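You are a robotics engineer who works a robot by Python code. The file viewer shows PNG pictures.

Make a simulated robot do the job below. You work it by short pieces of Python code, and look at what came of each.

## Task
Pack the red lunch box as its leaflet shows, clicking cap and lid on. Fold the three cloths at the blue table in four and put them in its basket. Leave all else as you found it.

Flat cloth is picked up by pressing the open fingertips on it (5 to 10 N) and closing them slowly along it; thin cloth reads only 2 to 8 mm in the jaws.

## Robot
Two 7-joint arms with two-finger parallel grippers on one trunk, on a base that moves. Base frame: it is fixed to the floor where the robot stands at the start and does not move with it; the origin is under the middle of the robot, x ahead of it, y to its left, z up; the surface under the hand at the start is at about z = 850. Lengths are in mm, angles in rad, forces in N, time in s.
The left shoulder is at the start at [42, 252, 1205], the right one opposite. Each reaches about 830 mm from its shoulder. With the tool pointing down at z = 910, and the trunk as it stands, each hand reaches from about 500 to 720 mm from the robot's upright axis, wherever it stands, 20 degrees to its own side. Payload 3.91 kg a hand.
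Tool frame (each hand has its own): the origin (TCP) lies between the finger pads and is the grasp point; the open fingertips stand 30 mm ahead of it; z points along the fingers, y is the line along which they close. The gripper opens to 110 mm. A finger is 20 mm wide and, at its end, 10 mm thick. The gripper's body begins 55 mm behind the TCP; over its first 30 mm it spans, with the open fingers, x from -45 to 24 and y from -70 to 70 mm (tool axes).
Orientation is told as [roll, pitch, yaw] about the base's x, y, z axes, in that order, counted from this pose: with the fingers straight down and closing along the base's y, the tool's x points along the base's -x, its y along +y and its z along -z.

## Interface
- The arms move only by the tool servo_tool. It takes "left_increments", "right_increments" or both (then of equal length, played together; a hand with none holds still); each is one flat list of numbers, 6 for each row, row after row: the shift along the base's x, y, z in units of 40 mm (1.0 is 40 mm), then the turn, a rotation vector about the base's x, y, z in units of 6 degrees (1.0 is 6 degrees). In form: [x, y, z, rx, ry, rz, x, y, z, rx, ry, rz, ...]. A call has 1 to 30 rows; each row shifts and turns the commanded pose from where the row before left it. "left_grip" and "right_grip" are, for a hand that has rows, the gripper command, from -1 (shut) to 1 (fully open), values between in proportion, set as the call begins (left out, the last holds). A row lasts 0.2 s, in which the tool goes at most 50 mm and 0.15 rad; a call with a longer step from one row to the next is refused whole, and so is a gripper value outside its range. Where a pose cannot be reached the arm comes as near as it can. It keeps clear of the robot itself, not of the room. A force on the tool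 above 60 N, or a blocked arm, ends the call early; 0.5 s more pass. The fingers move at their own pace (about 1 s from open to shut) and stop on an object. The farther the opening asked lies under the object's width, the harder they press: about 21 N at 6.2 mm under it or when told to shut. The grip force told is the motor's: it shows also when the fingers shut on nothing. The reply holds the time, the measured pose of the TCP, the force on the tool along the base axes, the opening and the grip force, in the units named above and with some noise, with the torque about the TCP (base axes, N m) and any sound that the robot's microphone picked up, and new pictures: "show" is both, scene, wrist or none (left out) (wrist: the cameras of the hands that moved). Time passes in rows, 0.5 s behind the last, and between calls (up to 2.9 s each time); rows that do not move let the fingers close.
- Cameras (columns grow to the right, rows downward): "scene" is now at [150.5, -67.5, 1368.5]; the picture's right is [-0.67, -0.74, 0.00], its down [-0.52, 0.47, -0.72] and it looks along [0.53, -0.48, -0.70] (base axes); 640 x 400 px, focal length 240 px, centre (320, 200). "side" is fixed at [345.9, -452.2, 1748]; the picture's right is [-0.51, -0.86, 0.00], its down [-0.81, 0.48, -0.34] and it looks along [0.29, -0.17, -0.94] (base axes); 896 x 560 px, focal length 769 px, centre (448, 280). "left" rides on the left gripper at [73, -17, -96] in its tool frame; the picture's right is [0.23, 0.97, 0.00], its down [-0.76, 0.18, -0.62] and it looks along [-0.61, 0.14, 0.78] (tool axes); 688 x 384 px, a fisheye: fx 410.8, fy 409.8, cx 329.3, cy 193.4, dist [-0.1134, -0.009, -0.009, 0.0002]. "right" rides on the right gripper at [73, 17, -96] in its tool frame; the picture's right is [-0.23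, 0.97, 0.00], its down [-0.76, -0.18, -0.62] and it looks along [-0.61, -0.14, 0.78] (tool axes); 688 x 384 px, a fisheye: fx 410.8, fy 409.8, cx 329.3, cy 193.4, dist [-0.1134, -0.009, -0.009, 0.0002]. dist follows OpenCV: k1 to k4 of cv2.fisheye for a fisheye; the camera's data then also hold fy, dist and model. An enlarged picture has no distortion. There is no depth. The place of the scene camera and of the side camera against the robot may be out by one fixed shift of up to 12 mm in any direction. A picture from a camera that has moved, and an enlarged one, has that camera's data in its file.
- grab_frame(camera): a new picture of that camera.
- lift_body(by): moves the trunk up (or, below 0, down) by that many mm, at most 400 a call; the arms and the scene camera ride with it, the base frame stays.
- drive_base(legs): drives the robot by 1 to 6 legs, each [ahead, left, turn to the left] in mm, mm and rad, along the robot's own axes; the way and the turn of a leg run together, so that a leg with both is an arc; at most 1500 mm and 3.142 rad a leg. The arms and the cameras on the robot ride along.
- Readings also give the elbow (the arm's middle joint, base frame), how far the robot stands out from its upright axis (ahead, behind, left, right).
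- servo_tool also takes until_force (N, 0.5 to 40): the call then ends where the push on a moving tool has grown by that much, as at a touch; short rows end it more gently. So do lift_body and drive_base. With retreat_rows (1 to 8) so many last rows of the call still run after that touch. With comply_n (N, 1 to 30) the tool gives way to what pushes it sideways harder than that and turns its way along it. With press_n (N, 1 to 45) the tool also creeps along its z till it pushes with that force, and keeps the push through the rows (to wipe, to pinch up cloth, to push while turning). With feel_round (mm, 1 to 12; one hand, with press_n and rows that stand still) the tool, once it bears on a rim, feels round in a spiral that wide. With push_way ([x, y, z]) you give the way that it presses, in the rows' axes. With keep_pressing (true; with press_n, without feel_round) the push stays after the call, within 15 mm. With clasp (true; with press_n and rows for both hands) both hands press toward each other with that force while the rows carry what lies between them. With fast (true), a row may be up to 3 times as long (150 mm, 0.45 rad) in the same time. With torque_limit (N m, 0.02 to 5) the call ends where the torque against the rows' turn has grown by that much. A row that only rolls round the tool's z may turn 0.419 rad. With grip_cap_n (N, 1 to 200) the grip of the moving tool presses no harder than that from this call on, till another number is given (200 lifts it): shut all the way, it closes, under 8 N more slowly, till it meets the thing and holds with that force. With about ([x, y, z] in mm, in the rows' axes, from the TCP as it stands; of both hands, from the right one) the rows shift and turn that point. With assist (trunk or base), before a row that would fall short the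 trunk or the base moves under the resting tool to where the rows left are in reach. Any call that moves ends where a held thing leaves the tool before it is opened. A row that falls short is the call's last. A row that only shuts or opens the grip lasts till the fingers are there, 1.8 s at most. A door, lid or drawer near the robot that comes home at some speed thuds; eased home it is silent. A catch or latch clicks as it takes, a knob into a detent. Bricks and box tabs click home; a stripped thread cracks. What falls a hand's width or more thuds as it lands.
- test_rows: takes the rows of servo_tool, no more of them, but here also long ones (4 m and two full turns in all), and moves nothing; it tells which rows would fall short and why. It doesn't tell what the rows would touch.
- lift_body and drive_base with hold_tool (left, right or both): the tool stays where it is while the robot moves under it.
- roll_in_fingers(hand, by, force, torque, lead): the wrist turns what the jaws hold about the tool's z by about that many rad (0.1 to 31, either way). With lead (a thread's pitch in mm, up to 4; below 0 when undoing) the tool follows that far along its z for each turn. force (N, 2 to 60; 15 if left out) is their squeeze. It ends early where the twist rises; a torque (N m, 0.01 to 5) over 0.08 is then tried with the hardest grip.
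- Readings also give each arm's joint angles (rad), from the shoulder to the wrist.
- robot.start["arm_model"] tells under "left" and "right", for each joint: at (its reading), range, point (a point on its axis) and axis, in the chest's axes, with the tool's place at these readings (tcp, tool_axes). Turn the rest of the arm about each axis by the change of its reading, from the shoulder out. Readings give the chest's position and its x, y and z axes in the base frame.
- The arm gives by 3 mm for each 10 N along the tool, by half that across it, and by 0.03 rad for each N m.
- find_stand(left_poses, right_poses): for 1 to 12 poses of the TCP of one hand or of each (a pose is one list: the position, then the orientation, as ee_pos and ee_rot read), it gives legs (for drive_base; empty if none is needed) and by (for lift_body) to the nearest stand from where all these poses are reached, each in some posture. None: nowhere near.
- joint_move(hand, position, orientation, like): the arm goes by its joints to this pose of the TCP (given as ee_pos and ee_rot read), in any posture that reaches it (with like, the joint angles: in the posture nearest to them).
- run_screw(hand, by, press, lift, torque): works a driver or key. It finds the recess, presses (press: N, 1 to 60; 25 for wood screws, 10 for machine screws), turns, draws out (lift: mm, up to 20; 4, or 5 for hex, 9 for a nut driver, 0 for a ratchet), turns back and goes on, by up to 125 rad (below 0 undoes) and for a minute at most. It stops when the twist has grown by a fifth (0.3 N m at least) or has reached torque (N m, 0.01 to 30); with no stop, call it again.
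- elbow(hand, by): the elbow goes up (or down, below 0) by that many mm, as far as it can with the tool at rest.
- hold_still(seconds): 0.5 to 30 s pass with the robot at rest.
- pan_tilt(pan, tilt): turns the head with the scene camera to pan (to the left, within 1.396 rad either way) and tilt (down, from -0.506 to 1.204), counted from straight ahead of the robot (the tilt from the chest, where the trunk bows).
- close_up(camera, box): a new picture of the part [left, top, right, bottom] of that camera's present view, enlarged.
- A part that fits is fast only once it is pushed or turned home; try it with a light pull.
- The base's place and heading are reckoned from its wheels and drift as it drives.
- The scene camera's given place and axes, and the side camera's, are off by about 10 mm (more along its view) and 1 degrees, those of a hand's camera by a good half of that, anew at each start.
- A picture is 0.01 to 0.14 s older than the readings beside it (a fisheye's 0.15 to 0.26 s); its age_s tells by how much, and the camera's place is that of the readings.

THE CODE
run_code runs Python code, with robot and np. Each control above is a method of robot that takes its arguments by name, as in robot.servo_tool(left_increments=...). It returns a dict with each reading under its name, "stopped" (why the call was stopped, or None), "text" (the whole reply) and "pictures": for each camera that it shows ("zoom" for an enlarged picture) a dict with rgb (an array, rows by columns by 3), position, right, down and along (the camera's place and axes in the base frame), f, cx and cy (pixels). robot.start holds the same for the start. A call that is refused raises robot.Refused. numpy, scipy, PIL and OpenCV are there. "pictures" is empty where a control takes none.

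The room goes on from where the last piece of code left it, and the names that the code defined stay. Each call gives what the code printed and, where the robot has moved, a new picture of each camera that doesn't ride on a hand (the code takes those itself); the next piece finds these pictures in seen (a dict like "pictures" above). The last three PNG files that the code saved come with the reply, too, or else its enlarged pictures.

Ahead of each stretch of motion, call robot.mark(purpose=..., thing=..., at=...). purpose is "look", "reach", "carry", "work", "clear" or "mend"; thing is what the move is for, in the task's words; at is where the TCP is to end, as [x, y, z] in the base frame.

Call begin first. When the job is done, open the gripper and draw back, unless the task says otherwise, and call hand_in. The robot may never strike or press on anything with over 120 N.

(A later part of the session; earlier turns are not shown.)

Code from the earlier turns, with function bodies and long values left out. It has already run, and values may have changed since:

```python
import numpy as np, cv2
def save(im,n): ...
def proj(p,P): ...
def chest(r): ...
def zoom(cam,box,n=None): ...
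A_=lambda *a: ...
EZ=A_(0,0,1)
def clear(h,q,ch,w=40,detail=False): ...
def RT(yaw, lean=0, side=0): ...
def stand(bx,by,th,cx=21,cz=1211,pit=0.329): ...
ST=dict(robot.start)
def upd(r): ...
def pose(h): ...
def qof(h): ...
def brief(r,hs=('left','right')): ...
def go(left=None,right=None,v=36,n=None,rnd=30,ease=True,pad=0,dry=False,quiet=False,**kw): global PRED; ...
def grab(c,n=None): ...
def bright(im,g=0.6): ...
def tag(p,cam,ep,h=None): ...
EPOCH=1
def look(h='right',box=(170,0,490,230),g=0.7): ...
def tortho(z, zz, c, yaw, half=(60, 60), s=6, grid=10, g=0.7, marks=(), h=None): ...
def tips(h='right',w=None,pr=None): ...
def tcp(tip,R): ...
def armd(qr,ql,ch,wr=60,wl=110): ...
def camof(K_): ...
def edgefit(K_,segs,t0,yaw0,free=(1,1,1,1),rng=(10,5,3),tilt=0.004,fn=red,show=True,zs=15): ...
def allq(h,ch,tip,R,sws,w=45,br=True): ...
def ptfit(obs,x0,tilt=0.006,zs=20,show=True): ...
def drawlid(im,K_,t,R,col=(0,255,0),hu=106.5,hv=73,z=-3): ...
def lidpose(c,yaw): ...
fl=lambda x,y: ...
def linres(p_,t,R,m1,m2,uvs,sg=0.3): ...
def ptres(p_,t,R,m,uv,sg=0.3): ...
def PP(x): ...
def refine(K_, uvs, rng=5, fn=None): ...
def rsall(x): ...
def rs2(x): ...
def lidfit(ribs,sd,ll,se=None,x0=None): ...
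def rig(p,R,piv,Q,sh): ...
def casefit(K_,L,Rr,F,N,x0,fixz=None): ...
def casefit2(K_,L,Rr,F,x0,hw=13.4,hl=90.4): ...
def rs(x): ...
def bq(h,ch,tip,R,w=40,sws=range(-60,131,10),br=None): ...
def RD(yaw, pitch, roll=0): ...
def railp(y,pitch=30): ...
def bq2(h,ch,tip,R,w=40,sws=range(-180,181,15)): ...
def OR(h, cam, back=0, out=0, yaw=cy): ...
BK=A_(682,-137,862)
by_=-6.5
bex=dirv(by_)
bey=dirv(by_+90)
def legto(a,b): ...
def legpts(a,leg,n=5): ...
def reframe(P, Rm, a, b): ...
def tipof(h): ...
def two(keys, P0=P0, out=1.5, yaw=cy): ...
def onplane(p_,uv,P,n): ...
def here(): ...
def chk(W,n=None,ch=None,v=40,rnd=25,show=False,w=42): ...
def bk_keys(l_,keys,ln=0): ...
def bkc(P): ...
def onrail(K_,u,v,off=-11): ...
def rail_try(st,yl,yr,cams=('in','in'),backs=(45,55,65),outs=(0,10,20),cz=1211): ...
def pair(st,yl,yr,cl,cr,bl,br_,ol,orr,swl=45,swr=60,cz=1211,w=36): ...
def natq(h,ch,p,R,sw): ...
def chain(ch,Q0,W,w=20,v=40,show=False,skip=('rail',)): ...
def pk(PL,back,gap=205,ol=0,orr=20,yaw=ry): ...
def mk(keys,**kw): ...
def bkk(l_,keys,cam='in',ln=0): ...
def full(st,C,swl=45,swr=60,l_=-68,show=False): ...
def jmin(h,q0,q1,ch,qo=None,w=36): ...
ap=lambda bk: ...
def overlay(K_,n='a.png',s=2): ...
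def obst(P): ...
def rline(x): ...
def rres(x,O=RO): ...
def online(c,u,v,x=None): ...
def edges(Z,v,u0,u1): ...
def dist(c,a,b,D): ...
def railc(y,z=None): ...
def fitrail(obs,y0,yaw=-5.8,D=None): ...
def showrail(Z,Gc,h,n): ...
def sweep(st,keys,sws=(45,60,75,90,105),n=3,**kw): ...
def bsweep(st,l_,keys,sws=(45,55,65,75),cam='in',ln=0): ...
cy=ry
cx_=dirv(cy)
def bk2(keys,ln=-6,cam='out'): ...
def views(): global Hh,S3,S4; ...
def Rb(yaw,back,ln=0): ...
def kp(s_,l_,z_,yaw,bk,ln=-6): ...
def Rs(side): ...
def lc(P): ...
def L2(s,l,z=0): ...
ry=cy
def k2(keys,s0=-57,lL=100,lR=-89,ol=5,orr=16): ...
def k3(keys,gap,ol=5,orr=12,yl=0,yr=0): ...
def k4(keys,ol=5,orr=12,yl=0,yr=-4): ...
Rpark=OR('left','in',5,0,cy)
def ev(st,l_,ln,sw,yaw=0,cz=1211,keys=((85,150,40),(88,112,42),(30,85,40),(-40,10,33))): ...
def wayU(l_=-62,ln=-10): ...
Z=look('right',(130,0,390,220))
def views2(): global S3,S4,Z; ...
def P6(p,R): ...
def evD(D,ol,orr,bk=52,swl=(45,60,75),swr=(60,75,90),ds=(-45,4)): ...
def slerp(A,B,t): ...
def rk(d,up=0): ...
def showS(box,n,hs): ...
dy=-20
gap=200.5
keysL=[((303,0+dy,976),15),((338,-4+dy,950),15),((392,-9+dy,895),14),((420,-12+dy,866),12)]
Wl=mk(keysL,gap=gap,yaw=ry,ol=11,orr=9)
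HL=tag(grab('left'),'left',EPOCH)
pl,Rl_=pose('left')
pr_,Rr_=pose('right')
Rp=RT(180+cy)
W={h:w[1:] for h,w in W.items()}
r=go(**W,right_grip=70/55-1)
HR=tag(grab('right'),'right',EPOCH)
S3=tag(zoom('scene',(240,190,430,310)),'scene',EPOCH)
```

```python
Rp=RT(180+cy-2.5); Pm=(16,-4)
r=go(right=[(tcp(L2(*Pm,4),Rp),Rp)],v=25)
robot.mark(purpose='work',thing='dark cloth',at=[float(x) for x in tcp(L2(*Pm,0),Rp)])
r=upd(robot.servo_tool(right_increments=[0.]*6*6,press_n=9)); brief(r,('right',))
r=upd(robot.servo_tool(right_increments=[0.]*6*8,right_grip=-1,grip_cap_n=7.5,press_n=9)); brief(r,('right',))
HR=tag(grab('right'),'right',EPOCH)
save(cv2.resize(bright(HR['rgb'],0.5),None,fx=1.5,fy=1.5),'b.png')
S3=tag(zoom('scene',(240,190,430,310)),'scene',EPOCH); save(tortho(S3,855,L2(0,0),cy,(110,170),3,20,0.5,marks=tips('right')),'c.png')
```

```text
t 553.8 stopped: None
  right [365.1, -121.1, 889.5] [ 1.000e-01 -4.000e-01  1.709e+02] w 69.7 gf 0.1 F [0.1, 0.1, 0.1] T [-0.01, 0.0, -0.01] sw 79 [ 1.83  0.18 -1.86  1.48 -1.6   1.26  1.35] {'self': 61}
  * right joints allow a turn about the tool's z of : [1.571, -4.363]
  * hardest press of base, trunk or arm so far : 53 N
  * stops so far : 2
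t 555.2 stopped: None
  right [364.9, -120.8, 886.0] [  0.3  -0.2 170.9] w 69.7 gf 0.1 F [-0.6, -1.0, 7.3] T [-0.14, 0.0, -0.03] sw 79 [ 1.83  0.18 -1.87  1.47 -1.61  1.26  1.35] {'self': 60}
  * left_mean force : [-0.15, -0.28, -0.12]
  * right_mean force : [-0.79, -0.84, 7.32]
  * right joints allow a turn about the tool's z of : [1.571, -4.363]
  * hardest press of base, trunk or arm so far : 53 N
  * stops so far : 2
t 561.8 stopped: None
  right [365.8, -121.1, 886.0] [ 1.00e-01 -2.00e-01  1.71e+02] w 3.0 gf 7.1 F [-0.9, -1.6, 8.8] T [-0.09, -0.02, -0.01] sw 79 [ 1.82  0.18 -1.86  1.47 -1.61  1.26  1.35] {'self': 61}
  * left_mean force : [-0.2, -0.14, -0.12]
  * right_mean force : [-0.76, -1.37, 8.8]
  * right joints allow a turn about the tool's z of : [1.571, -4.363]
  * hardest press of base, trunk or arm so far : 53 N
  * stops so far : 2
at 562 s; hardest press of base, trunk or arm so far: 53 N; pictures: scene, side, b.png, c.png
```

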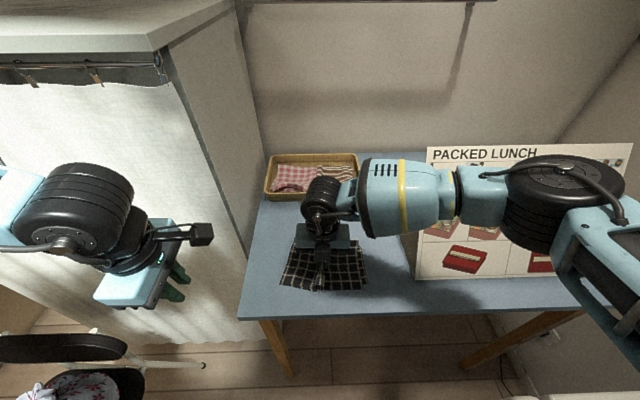

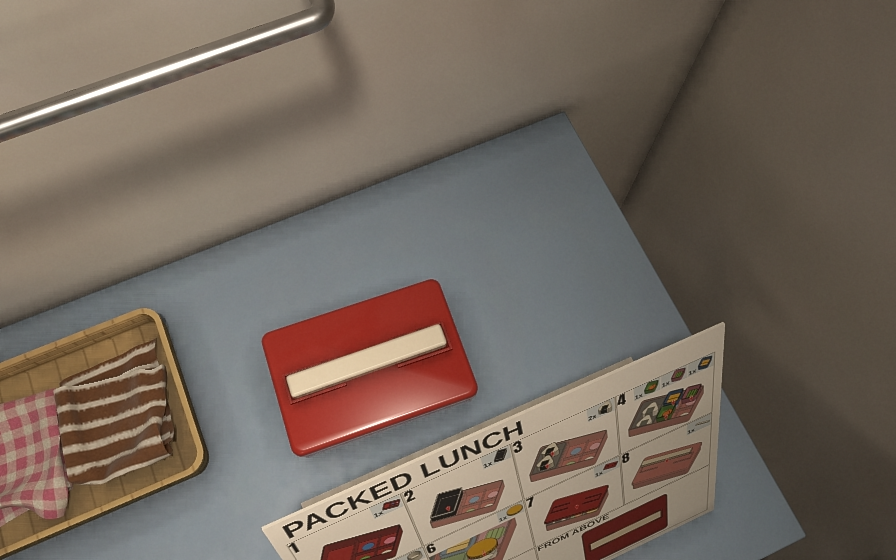

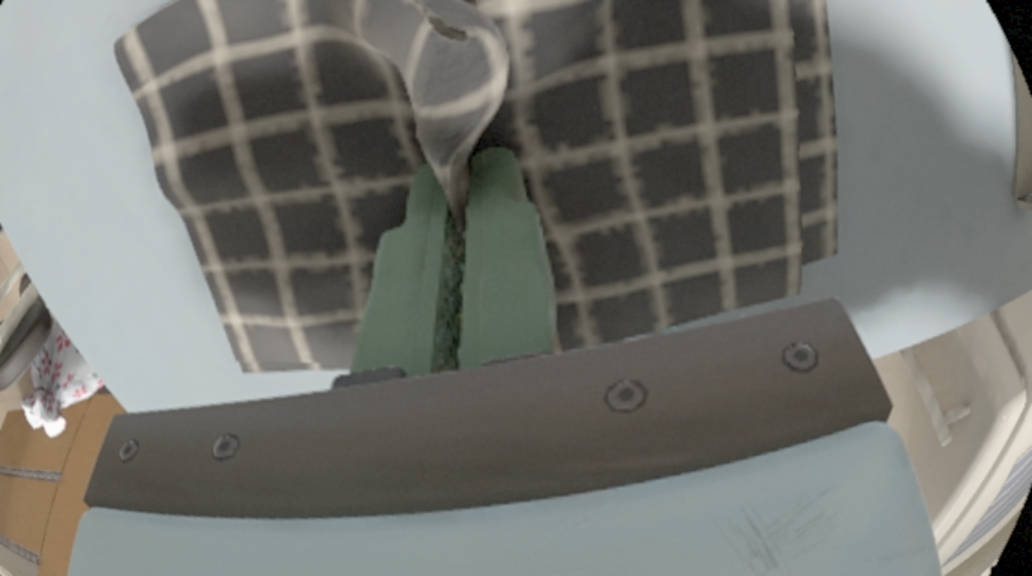

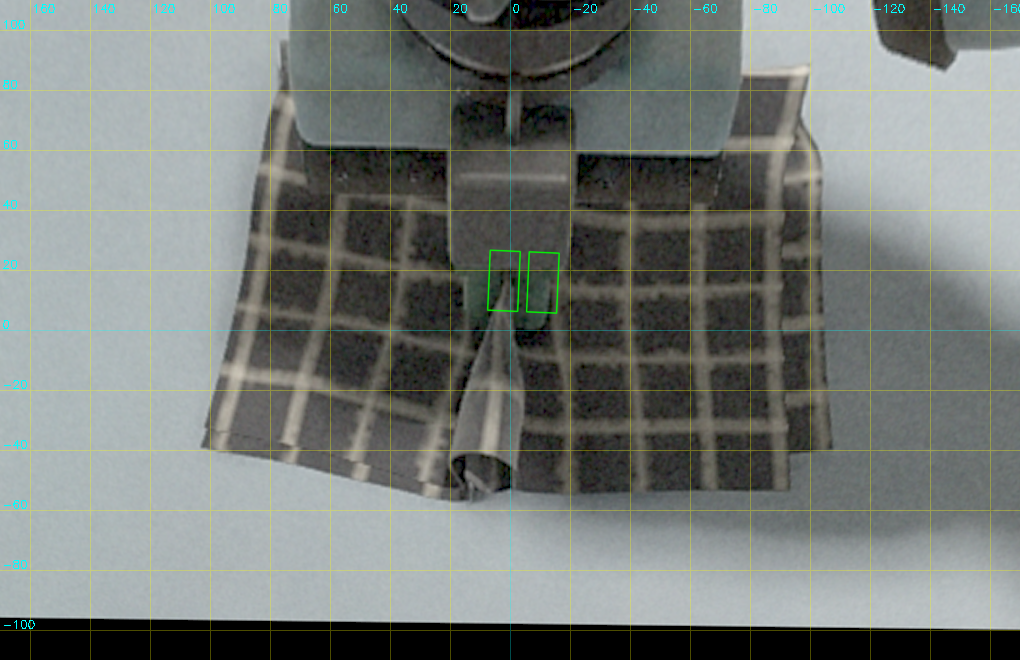

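```python
def ev2(st,l_,ln,sw,keys=((130,168,48),(130,130,48),(85,114,48),(22,66,44),(-35,20,36))):
    ch=stand(*st); o=[]
    for s_,z_,bk in keys:
        p,R=kp(s_,l_,z_,270,bk,ln); q=natq('right',ch,p,R,sw)
        if q is None: o.append('   none   '); continue
        d=clear('right',q,ch,10,True); d.pop('table',None); d.pop('wall',None); k=min(d,key=d.get) if d else ' '
        o.append('%3d%-4s %.2f'%(d.get(k,80),k[:4],q[3]))
    print(st,l_,'ln',ln,'sw',sw,' | '.join(o),clear('left',qof('left'),ch,20,True))
for st in [(0,107,-7),(0,60,-3),(0,20,0),(0,60,0),(-10,100,0),(-10,40,4),(-5,0,5)]:
    for l_,ln in((52,8),(45,4),(35,0)):
        ev2(st,l_,ln,80)
```

```text
(0, 107, -7) 52 ln 8 sw 80    none    |    none    |  42cab  0.87 |  42cab  1.20 |  41cab  1.36 {'cab': 38}
(0, 107, -7) 45 ln 4 sw 80    none    |    none    |  39cab  0.86 |  39cab  1.20 |  38cab  1.35 {'cab': 38}
(0, 107, -7) 35 ln 0 sw 80    none    |    none    |  39cab  0.86 |  39cab  1.20 |  39cab  1.35 {'cab': 38}
(0, 60, -3) 52 ln 8 sw 80  42cab  0.56 |  42cab  0.50 |  42cab  0.98 |  42leaf 1.27 |  36leaf 1.41 {'cab': 50}
(0, 60, -3) 45 ln 4 sw 80  39cab  0.54 |  39cab  0.49 |  39cab  0.97 |  39cab  1.27 |  38cab  1.41 {'cab': 50}
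(0, 60, -3) 35 ln 0 sw 80  40cab  0.52 |  39self 0.47 |  39cab  0.96 |  39cab  1.26 |  39cab  1.40 {'cab': 50}
(0, 20, 0) 52 ln 8 sw 80  42cab  0.66 |  42cab  0.62 |  42cab  1.02 |  24leaf 1.30 |  18leaf 1.44 {'cab': 59}
(0, 20, 0) 45 ln 4 sw 80  39cab  0.64 |  39cab  0.60 |  39cab  1.01 |  29leaf 1.29 |  22leaf 1.43 {'cab': 59}
(0, 20, 0) 35 ln 0 sw 80  40cab  0.62 |  40cab  0.58 |  39cab  1.00 |  32leaf 1.28 |  25leaf 1.42 {'cab': 59}
(0, 60, 0) 52 ln 8 sw 80  42cab  0.74 |  42cab  0.70 |  42cab  1.08 |  33leaf 1.35 |  28leaf 1.48 {'cab': 64}
(0, 60, 0) 45 ln 4 sw 80  39cab  0.73 |  39cab  0.69 |  39cab  1.07 |  38leaf 1.34 |  32leaf 1.48 {'cab': 64}
(0, 60, 0) 35 ln 0 sw 80  40cab  0.72 |  40cab  0.68 |  39cab  1.06 |  39cab  1.34 |  34leaf 1.47 {'cab': 64}
(-10, 100, 0) 52 ln 8 sw 80  42cab  0.66 |  42cab  0.62 |  42cab  1.04 |  42cab  1.32 |  41cab  1.46 {'cab': 78}
(-10, 100, 0) 45 ln 4 sw 80  39cab  0.66 |  39cab  0.62 |  39cab  1.04 |  39cab  1.32 |  38cab  1.46 {'cab': 78}
(-10, 100, 0) 35 ln 0 sw 80  40cab  0.65 |  40cab  0.61 |  39cab  1.03 |  39cab  1.32 |  39cab  1.46 {'cab': 78}
(-10, 40, 4) 52 ln 8 sw 80  42cab  0.79 |  42cab  0.76 |  42cab  1.11 |  24leaf 1.37 |  19leaf 1.50 {}
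(-10, 40, 4) 45 ln 4 sw 80  39cab  0.78 |  39cab  0.75 |  39cab  1.10 |  29leaf 1.37 |  23leaf 1.49 {}
(-10, 40, 4) 35 ln 0 sw 80  40cab  0.77 |  40cab  0.74 |  39cab  1.09 |  32leaf 1.36 |  25leaf 1.49 {}
(-5, 0, 5) 52 ln 8 sw 80  42cab  0.81 |  42cab  0.78 |  36leaf 1.12 |  11leaf 1.37 |   3leaf 1.49 {}
(-5, 0, 5) 45 ln 4 sw 80  39cab  0.79 |  39cab  0.76 |  38leaf 1.10 |  17leaf 1.36 |   8leaf 1.48 {}
(-5, 0, 5) 35 ln 0 sw 80  40cab  0.78 |  40cab  0.75 |  39leaf 1.09 |  21leaf 1.35 |  12leaf 1.47 {}
at 562 s; hardest press of base, trunk or arm so far: 53 N; pictures: none, as the robot has not moved
```

```python
robot.mark(purpose='work',thing='dark cloth',at=[float(x) for x in tcp(L2(*Pm,150),Rp)])
r=go(right=[(tcp(L2(*Pm,150),Rp),Rp)],v=16,right_grip=-1,grip_cap_n=200)
HR=tag(grab('right'),'right',EPOCH)
save(cv2.resize(bright(HR['rgb'],0.5),None,fx=1.5,fy=1.5),'b.png')
S3=tag(zoom('scene',(262,205,382,285)),'scene',EPOCH); save(cv2.resize(bright(S3['rgb'],0.45),None,fx=1.5,fy=1.5),'c.png')
C3=(-8,90,-1); leg=legto(here(),C3); print(leg)
for st in legpts(here(),leg,4):
    ch=stand(*st); q=natq('right',ch,*pose('right'),82)
    print(np.round(st),q.round(2),clear('right',q,ch,10,True),clear('left',qof('left'),ch,20,True),int(armd(q,qof('left'),ch,10,20)))
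l_=57; ln=7
W1=[kp(-190,20,190,210,8,2),kp(-40,l_-3,195,262,27,ln),kp(100,l_,188,270,44,ln),kp(130,l_,170,270,48,ln),kp(130,l_,128,270,48,ln)]
W3=[kp(85,l_,112,270,48,ln),kp(50,l_,94,270,46,ln),kp(22,l_,66,270,44,ln)]
W4=[kp(-10,l_,36,270,40,ln-1),kp(-33,l_,20,270,36,ln-2)]
_=chain(stand(*C3),{'right':q},{'right':W1+W3+W4},w=10)
```

```text
t 564.4 stopped: None
  right [365.1, -121.4, 1031.7] [-1.00e-01 -3.00e-01  1.71e+02] w 2.8 gf 6.0 F [0.1, 0.1, -0.4] T [-0.01, 0.01, 0.0] sw 81 [ 2.04  0.23 -1.7   1.56 -1.43  1.48  1.35] {'self': 62}
  * right joints allow a turn about the tool's z of : [2.094, -4.363]
  * hardest press of base, trunk or arm so far : 53 N
  * stops so far : 2
[87.93140180990316, 151.3089127196213, 0.1015467074800567]
[-80. -20.  -5.] [ 2.04  0.39 -1.69  1.75 -1.45  1.48  1.41] {} {} 131
[-55.  16.  -4.] [ 2.06  0.55 -1.71  1.93 -1.46  1.47  1.45] {} {} 168
[-31.  53.  -2.] [ 2.09  0.72 -1.74  2.08 -1.46  1.47  1.46] {} {} 211
[-8. 90. -1.] [ 2.13  0.89 -1.78  2.21 -1.46  1.46  1.44] {} {'cab': 70} 256
   right err 0 {'cab': 29, 'wall': 39, 'self': 59, 'leaf': 58, 'table': 66} jm 0.34 [ 1.83  0.47 -1.92  1.42 -2.22  0.88 -0.2 ] sw 75
at 565 s; hardest press of base, trunk or arm so far: 53 N; pictures: scene, side, b.png, c.png
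```

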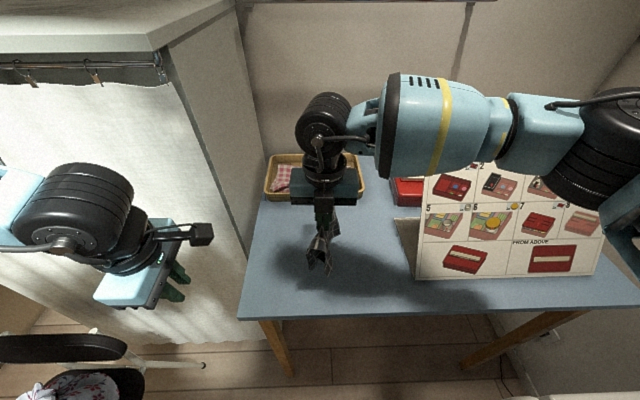

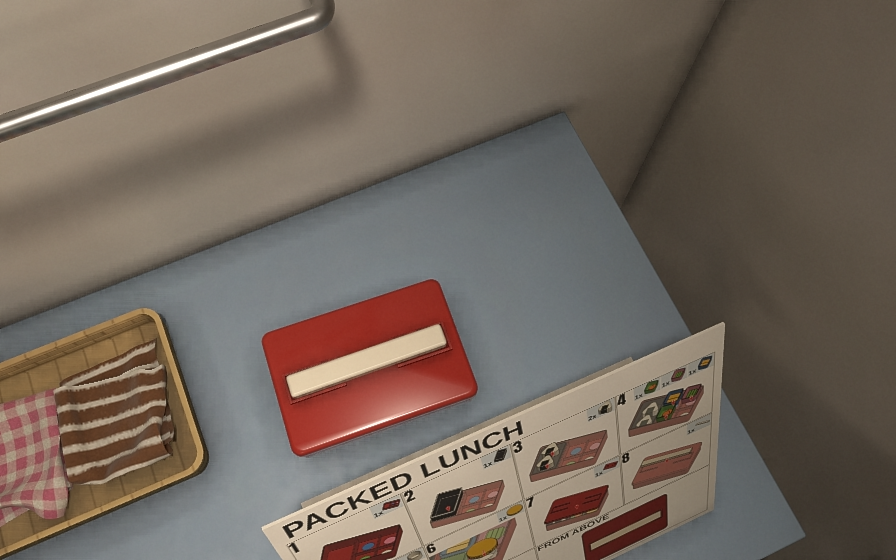

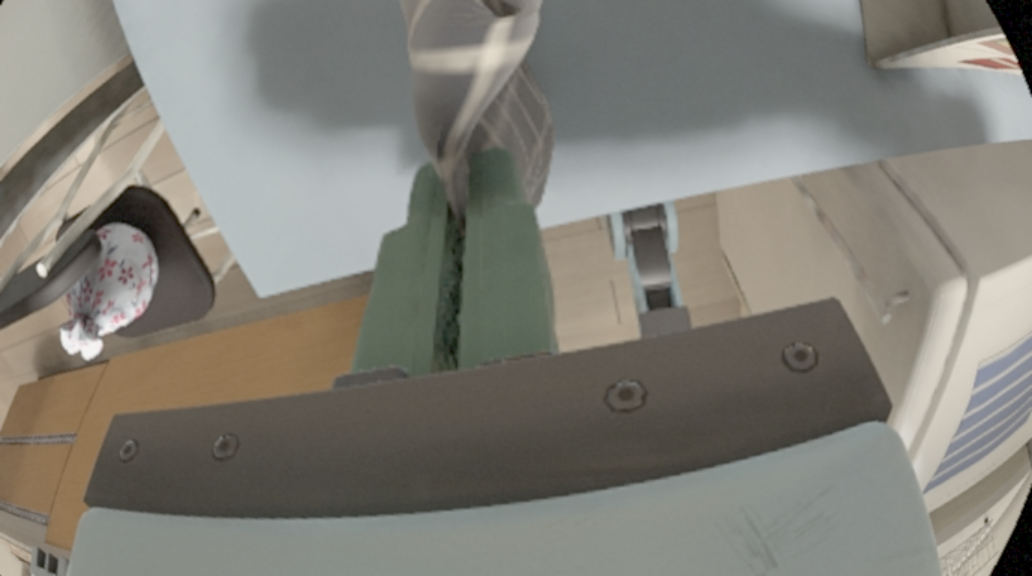

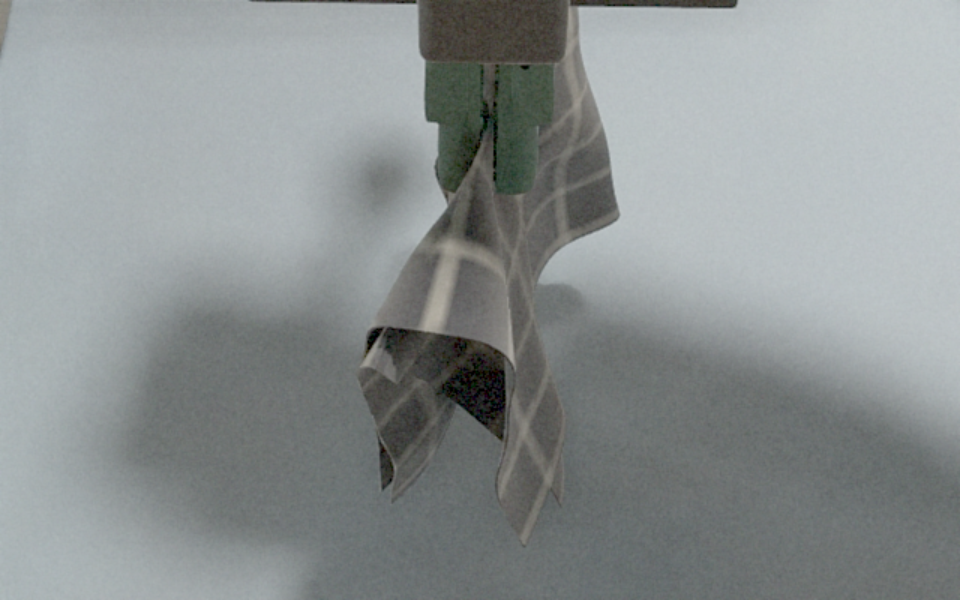

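```python
l_=55; ln=7
W1=[kp(-190,15,190,210,8,2),kp(-40,l_-8,195,262,27,ln),kp(100,l_,188,270,44,ln),kp(130,l_,170,270,48,ln),kp(130,l_,128,270,48,ln)]
W3=[kp(85,l_,112,270,48,ln),kp(50,l_,94,270,46,ln),kp(22,l_,66,270,44,ln)]
W4=[kp(-10,l_,36,270,40,ln),kp(-33,l_,20,270,36,ln)]
robot.mark(purpose='carry',thing='dark cloth',at=[float(x) for x in W4[-1][0]])
r=upd(robot.drive_base(legs=[leg],hold_tool='right')); brief(r); print(here())
K=tag(grab('scene'),'scene',EPOCH); overlay(K,'a.png')
uv=proj(camof(K),BK+33*EZ); print(uv)
S3=tag(zoom('scene',(uv[0]-80,uv[1]-50,uv[0]+80,uv[1]+50)),'scene',EPOCH); save(tortho(S3,895,BK,by_,(130,200),2.5,20,0.7,marks=[([BK+a*103*bex+b*154*bey for a,b in((-1,-1),(-1,1),(1,1),(1,-1))],(0,255,0))]),'b.png')
Q=chk({'right':W1+W3+W4},w=10)
print([clear('right',q,chest(ST),10,True).get('cab') for q in Q['right']])
```

```text
t 569.0 stopped: None
  left [342.1, 314.4, 1015.3] [-5.1  0.  89.4] w 18.2 gf 0.0 F [0.0, -0.1, -0.1] T [0.0, -0.01, -0.01] sw 71 [ 2.44  0.95 -2.18  2.4  -1.57  1.23 -0.2 ] {'cab': 69}
  right [367.2, -122.6, 1031.4] [-1.000e-01  1.000e-01  1.709e+02] w 2.8 gf 6.4 F [0.1, 0.2, 0.1] T [-0.02, 0.01, -0.01] sw 83 [ 2.11  0.89 -1.76  2.22 -1.48  1.47  1.46] {}
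  * hardest press of base, trunk or arm so far : 53 N
  * stops so far : 2
(-9.5, 87.6, np.float64(-0.5156620156177408))
[390.67163833 192.1782    ]
right n 24 err 0 min {'cab': 36, 'wall': 39, 'self': 63, 'leaf': 49, 'table': 65} jm 0.33 end [ 1.82  0.5  -1.9   1.44 -2.24  0.85 -0.21] sw 76
  arms 254
[None, None, None, None, None, None, None, None, 72, 63, 56, 50, 46, 43, 40, 37, 37, 37, 37, 37, 36, 36, 36, 36]
at 569 s; hardest press of base, trunk or arm so far: 53 N; pictures: scene, side, a.png, b.png
```

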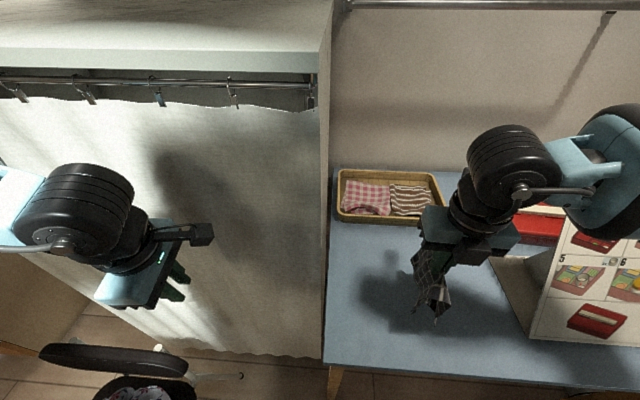

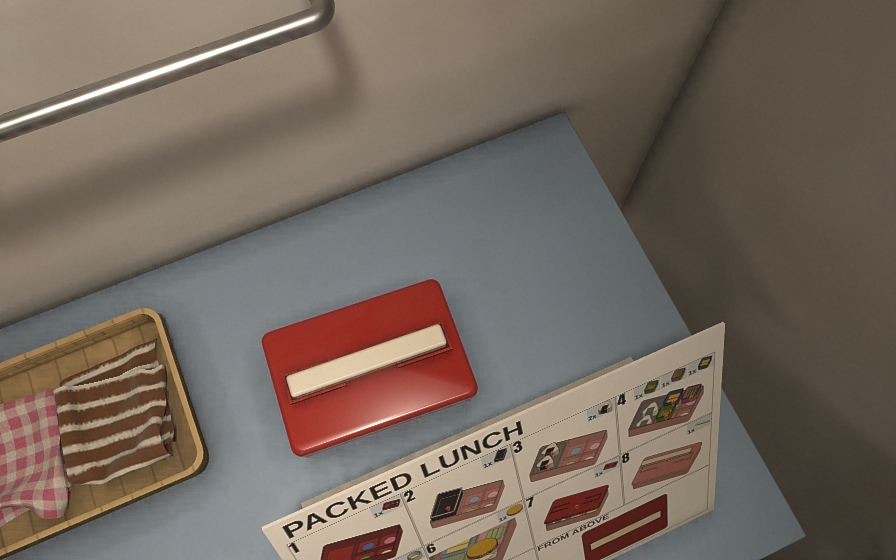

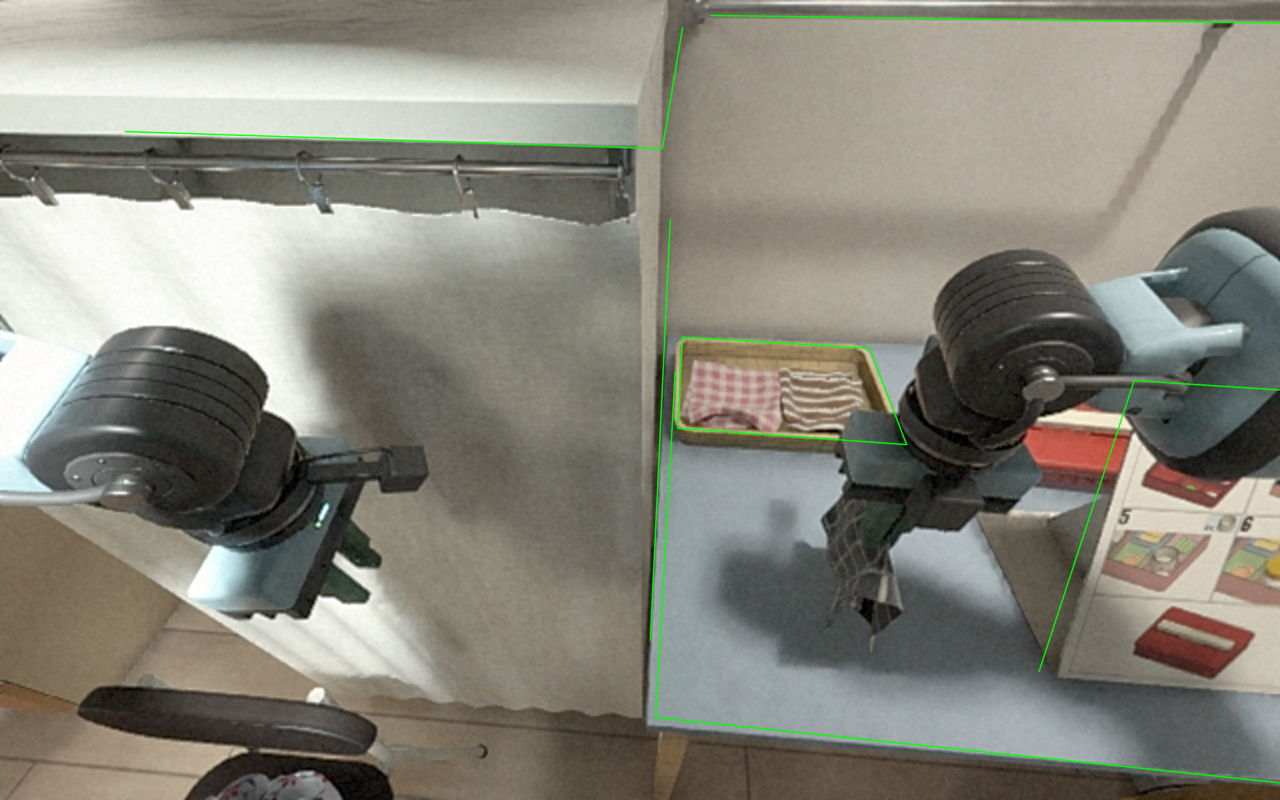

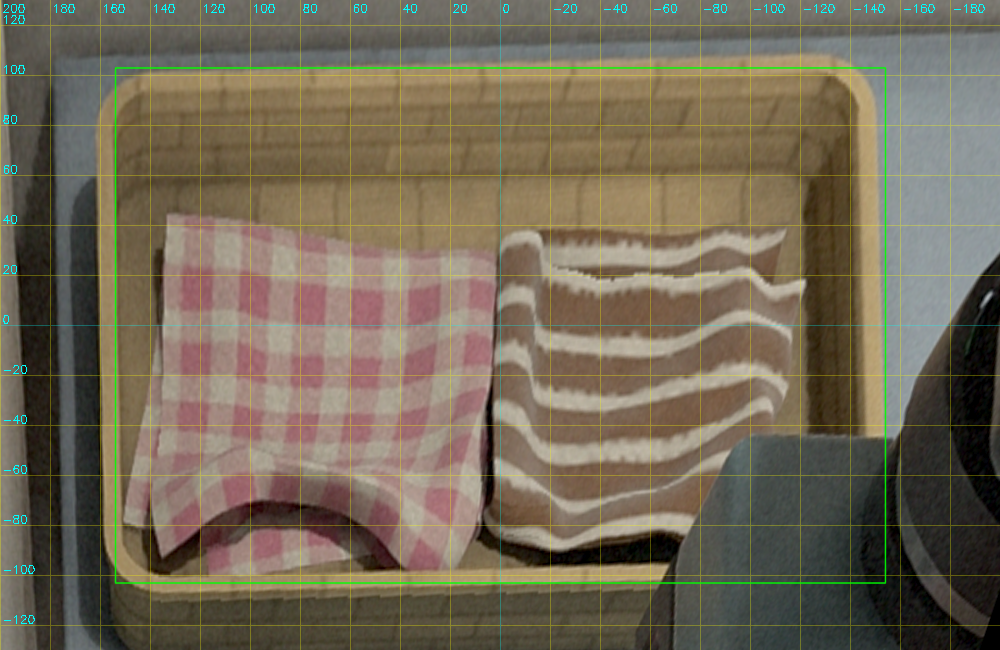

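```python
l_=61; ln=7
W1=[kp(-190,18,190,210,8,2),kp(-40,l_-8,195,262,27,ln),kp(100,l_,188,270,44,ln),kp(130,l_,170,270,48,ln),kp(130,l_,126,270,48,ln)]
W3=[kp(85,l_,110,270,48,ln),kp(50,l_,92,270,46,ln),kp(24,l_,66,270,44,ln)]
Q=chk({'right':W1},w=10,rnd=20)
r=go(right=W1,v=30,rnd=20)
def views3():
    global S3,Z
    S3=tag(zoom('scene',(325,125,455,230)),'scene',EPOCH); save(cv2.resize(bright(S3['rgb'],0.5),None,fx=1.6,fy=1.6),'a.png')
    Z=tag(grab('right'),'right',EPOCH); save(cv2.resize(bright(Z['rgb'],0.5),None,fx=1.5,fy=1.5),'c.png')
views3()
```

```text
right n 19 err 0 min {'cab': 31, 'wall': 36, 'self': 58} jm 0.33 end [ 1.83  0.16 -1.73  0.59 -1.91  0.66 -0.85] sw 82
  arms 253
t 574.9 stopped: None
  right [795.7, -91.9, 1008.0] [ 48.2   4.6 -91.2] w 2.8 gf 6.4 F [-0.5, 0.8, 0.8] T [-0.09, 0.06, -0.1] sw 82 [ 1.83  0.16 -1.73  0.58 -1.92  0.66 -0.86] {'wall': 38, 'cab': 30, 'self': 57}
  * right joints allow a turn about the tool's z of : [4.014, -2.094]
  * hardest press of base, trunk or arm so far : 53 N
  * stops so far : 2
at 575 s; hardest press of base, trunk or arm so far: 53 N; pictures: scene, side, a.png, c.png
```

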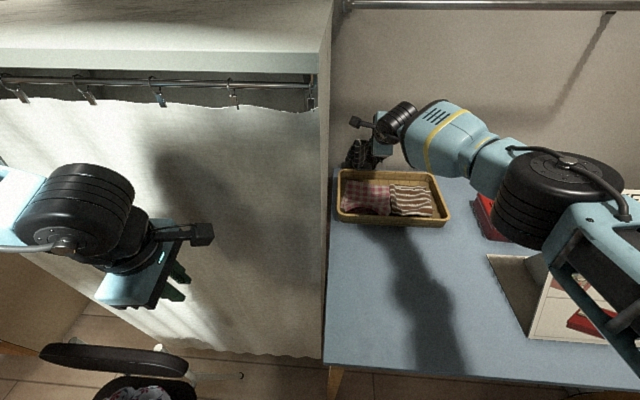

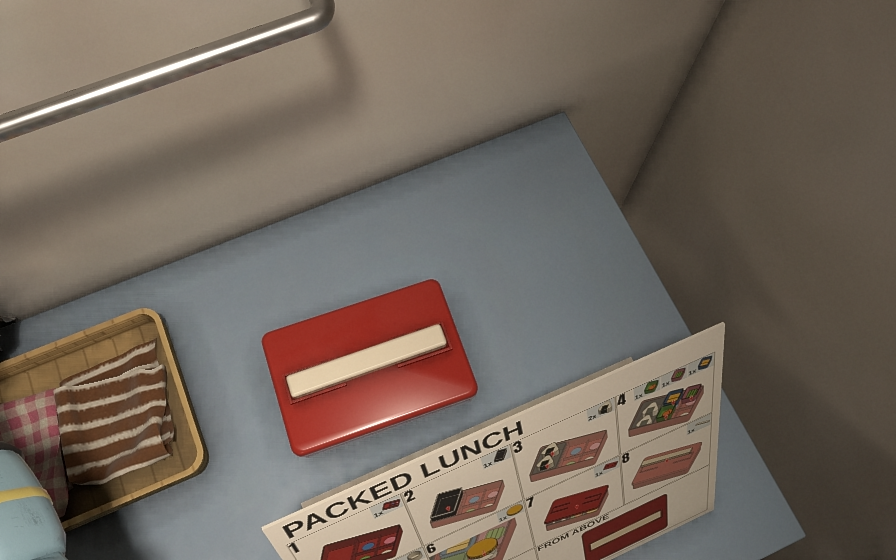

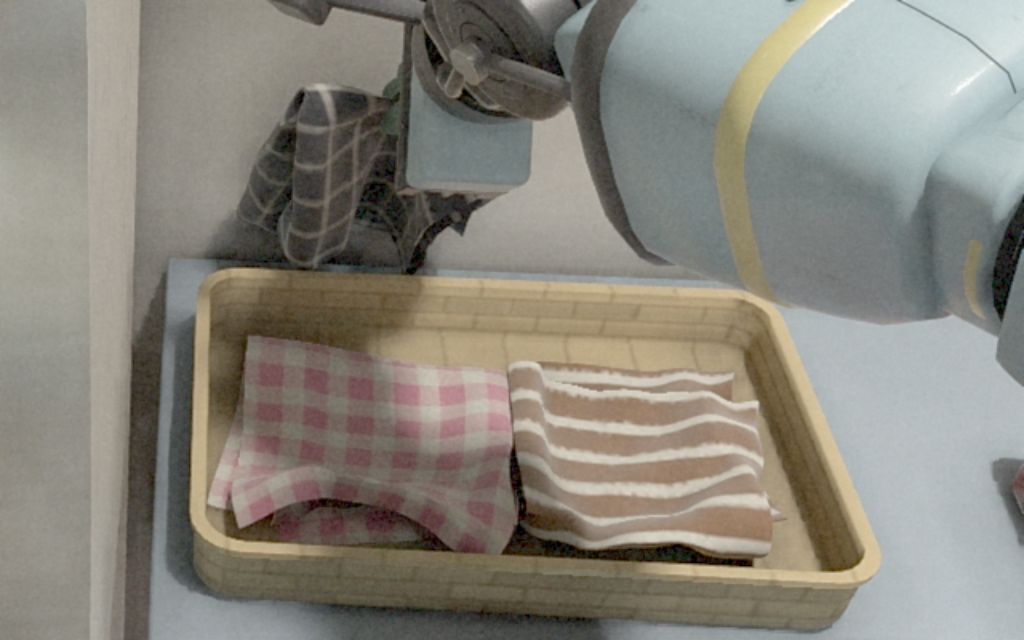

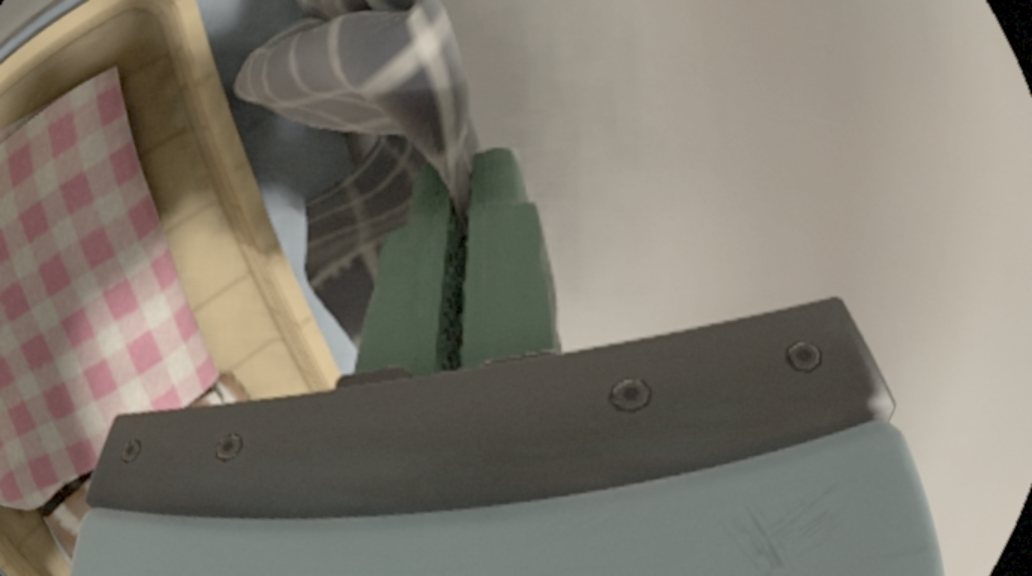

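```python
W3=[kp(128,56,110,270,48,ln),kp(95,60,102,270,48,ln),kp(60,63,88,270,47,ln)]
r=go(right=W3,v=14,rnd=12)
views3()
```

```text
t 577.1 stopped: None
  right [725.8, -82.6, 969.8] [ 47.4   4.5 -91.4] w 2.8 gf 6.1 F [-0.3, 0.9, 0.5] T [-0.09, 0.04, -0.11] sw 78 [ 1.84  0.39 -1.82  1.15 -2.27  0.76 -0.34] {'leaf': 66, 'cab': 28}
  * right joints allow a turn about the tool's z of : [4.014, -2.967]
  * hardest press of base, trunk or arm so far : 53 N
  * stops so far : 2
at 577 s; hardest press of base, trunk or arm so far: 53 N; pictures: scene, side, a.png, c.png
```

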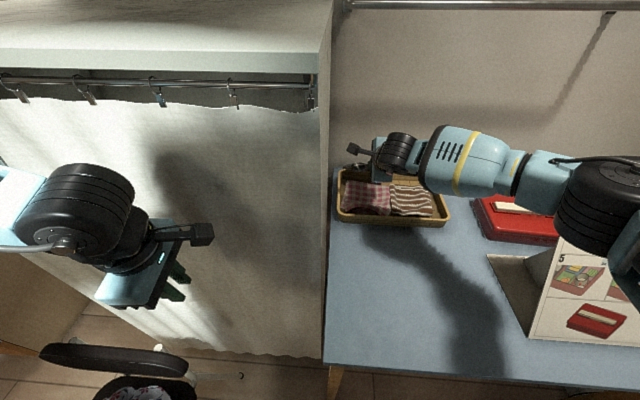

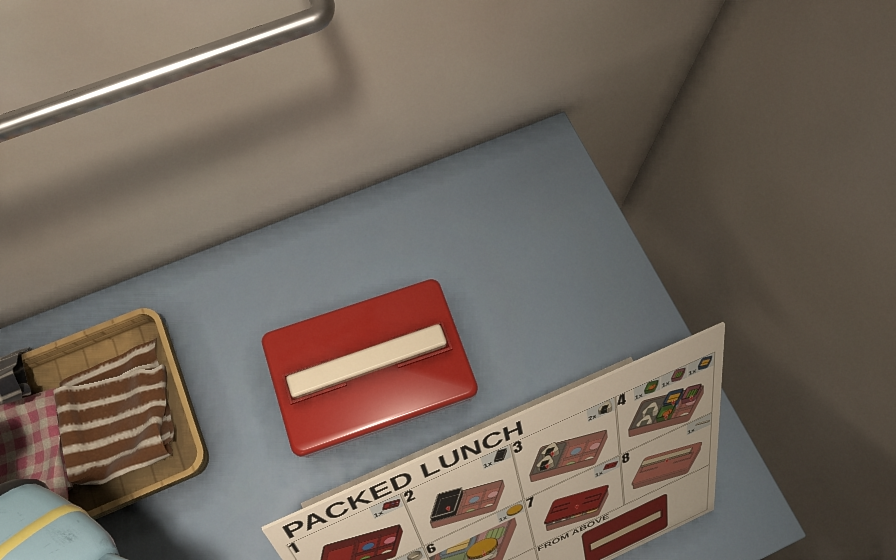

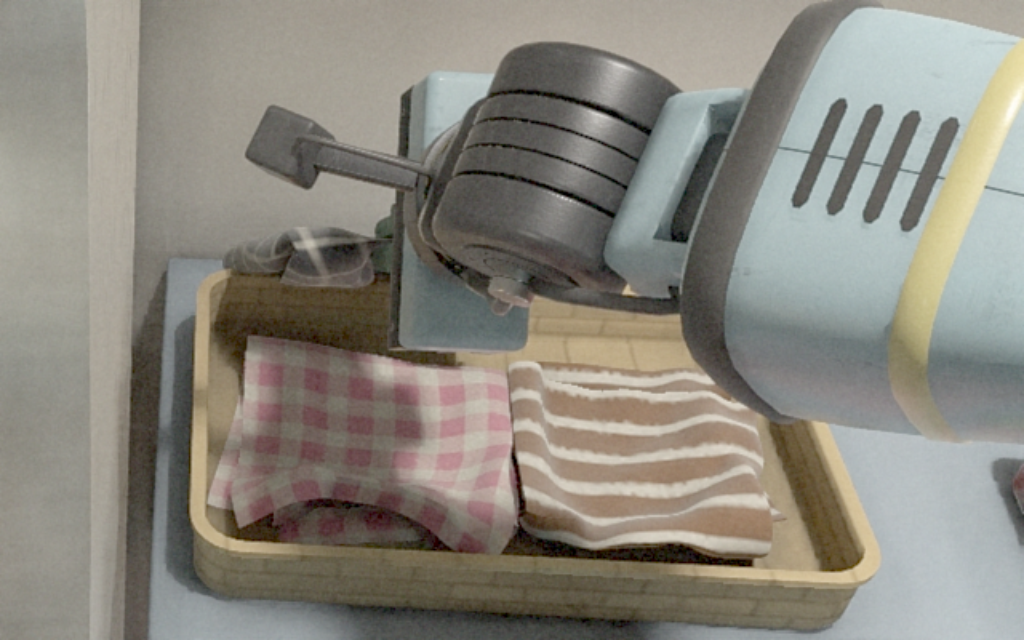

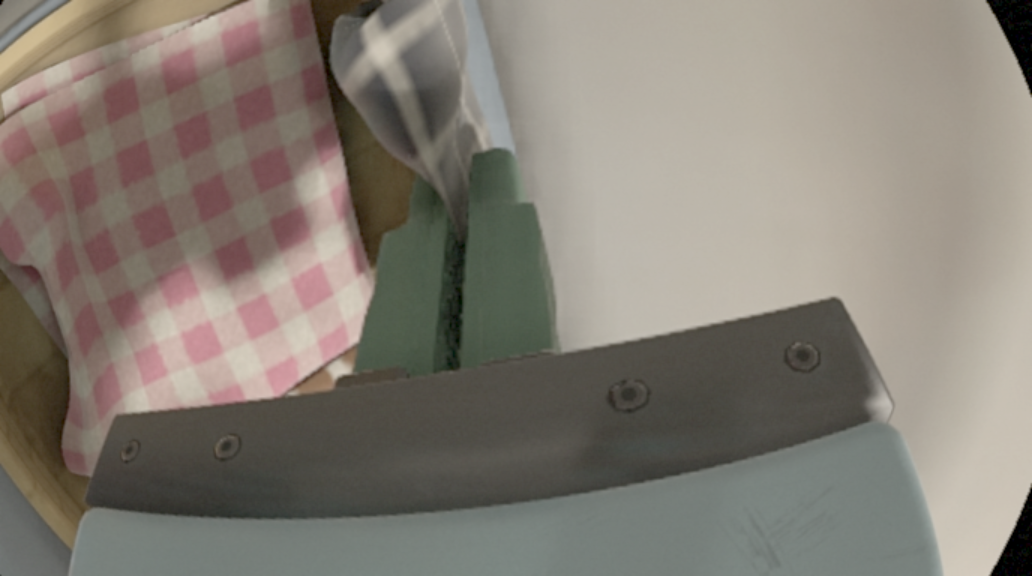

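```python
S3=tag(zoom('scene',(335,150,395,185)),'scene',EPOCH); save(cv2.resize(bright(S3['rgb'],0.42),None,fx=1.6,fy=1.6),'a.png')
S4=tag(zoom('side',(0,325,130,425)),'side',EPOCH); save(bright(S4['rgb'],0.5),'b.png')
Z=look('right',(180,0,400,170)); save(bright(Z['rgb'],0.5),'c.png')
```

```text
at 577 s; hardest press of base, trunk or arm so far: 53 N; pictures: a.png, b.png, c.png
```

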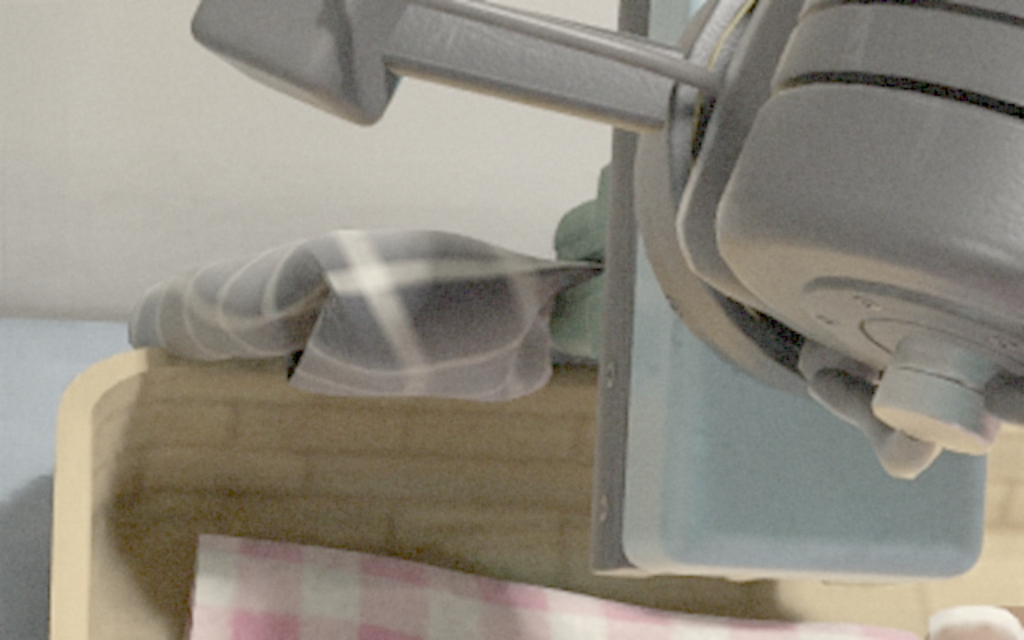

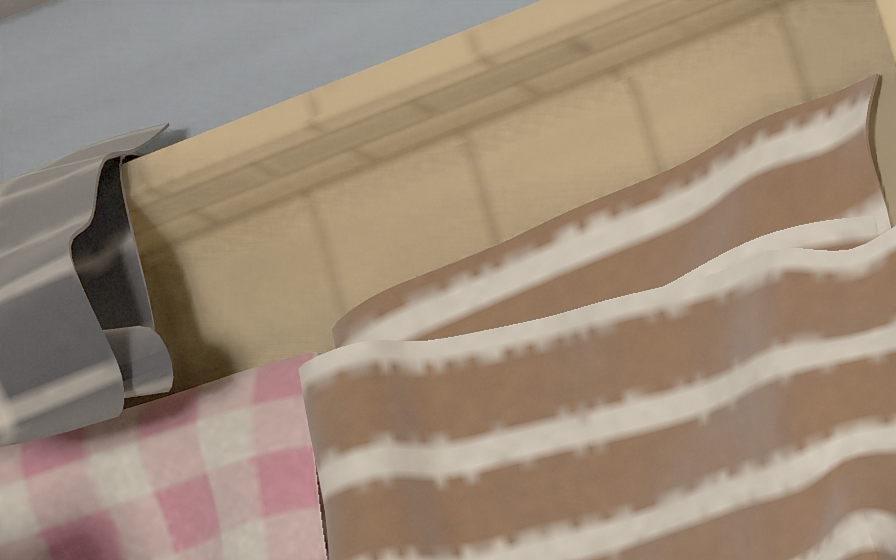

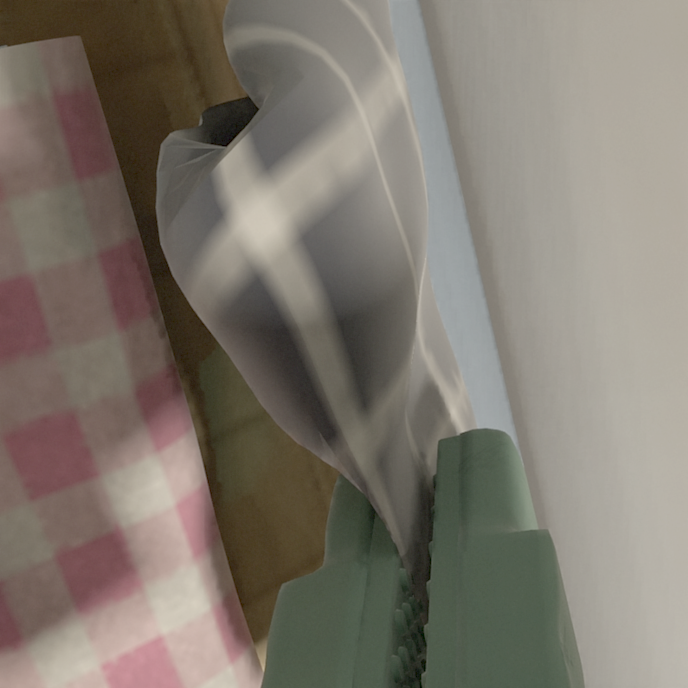

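```python
W4=[kp(24,58,62,270,44,ln),kp(-8,56,36,270,40,ln-1),kp(-27,56,20,270,37,ln-2)]
Q=chk({'right':W4},w=20,rnd=15)
r=go(right=W4,v=15,rnd=15)
views3()
S4=tag(zoom('side',(0,325,200,525)),'side',EPOCH); save(bright(S4['rgb'],0.5),'b.png')
```

```text
right n 5 err 0 min {'leaf': 50, 'cab': 30, 'table': 64} jm 0.56 end [ 1.79  0.48 -1.86  1.42 -2.28  0.9  -0.21] sw 78
  arms 296
t 579.2 stopped: None
  right [644.1, -78.8, 905.7] [ 37.    4.  -93.7] w 2.8 gf 6.7 F [0.0, 0.7, 0.8] T [-0.09, 0.05, -0.07] sw 77 [ 1.8   0.48 -1.87  1.41 -2.27  0.9  -0.2 ] {'leaf': 51, 'cab': 30, 'table': 64}
  * right joints allow a turn about the tool's z of : [3.84, -3.142]
  * hardest press of base, trunk or arm so far : 53 N
  * stops so far : 2
at 579 s; hardest press of base, trunk or arm so far: 53 N; pictures: scene, side, a.png, c.png, b.png
```

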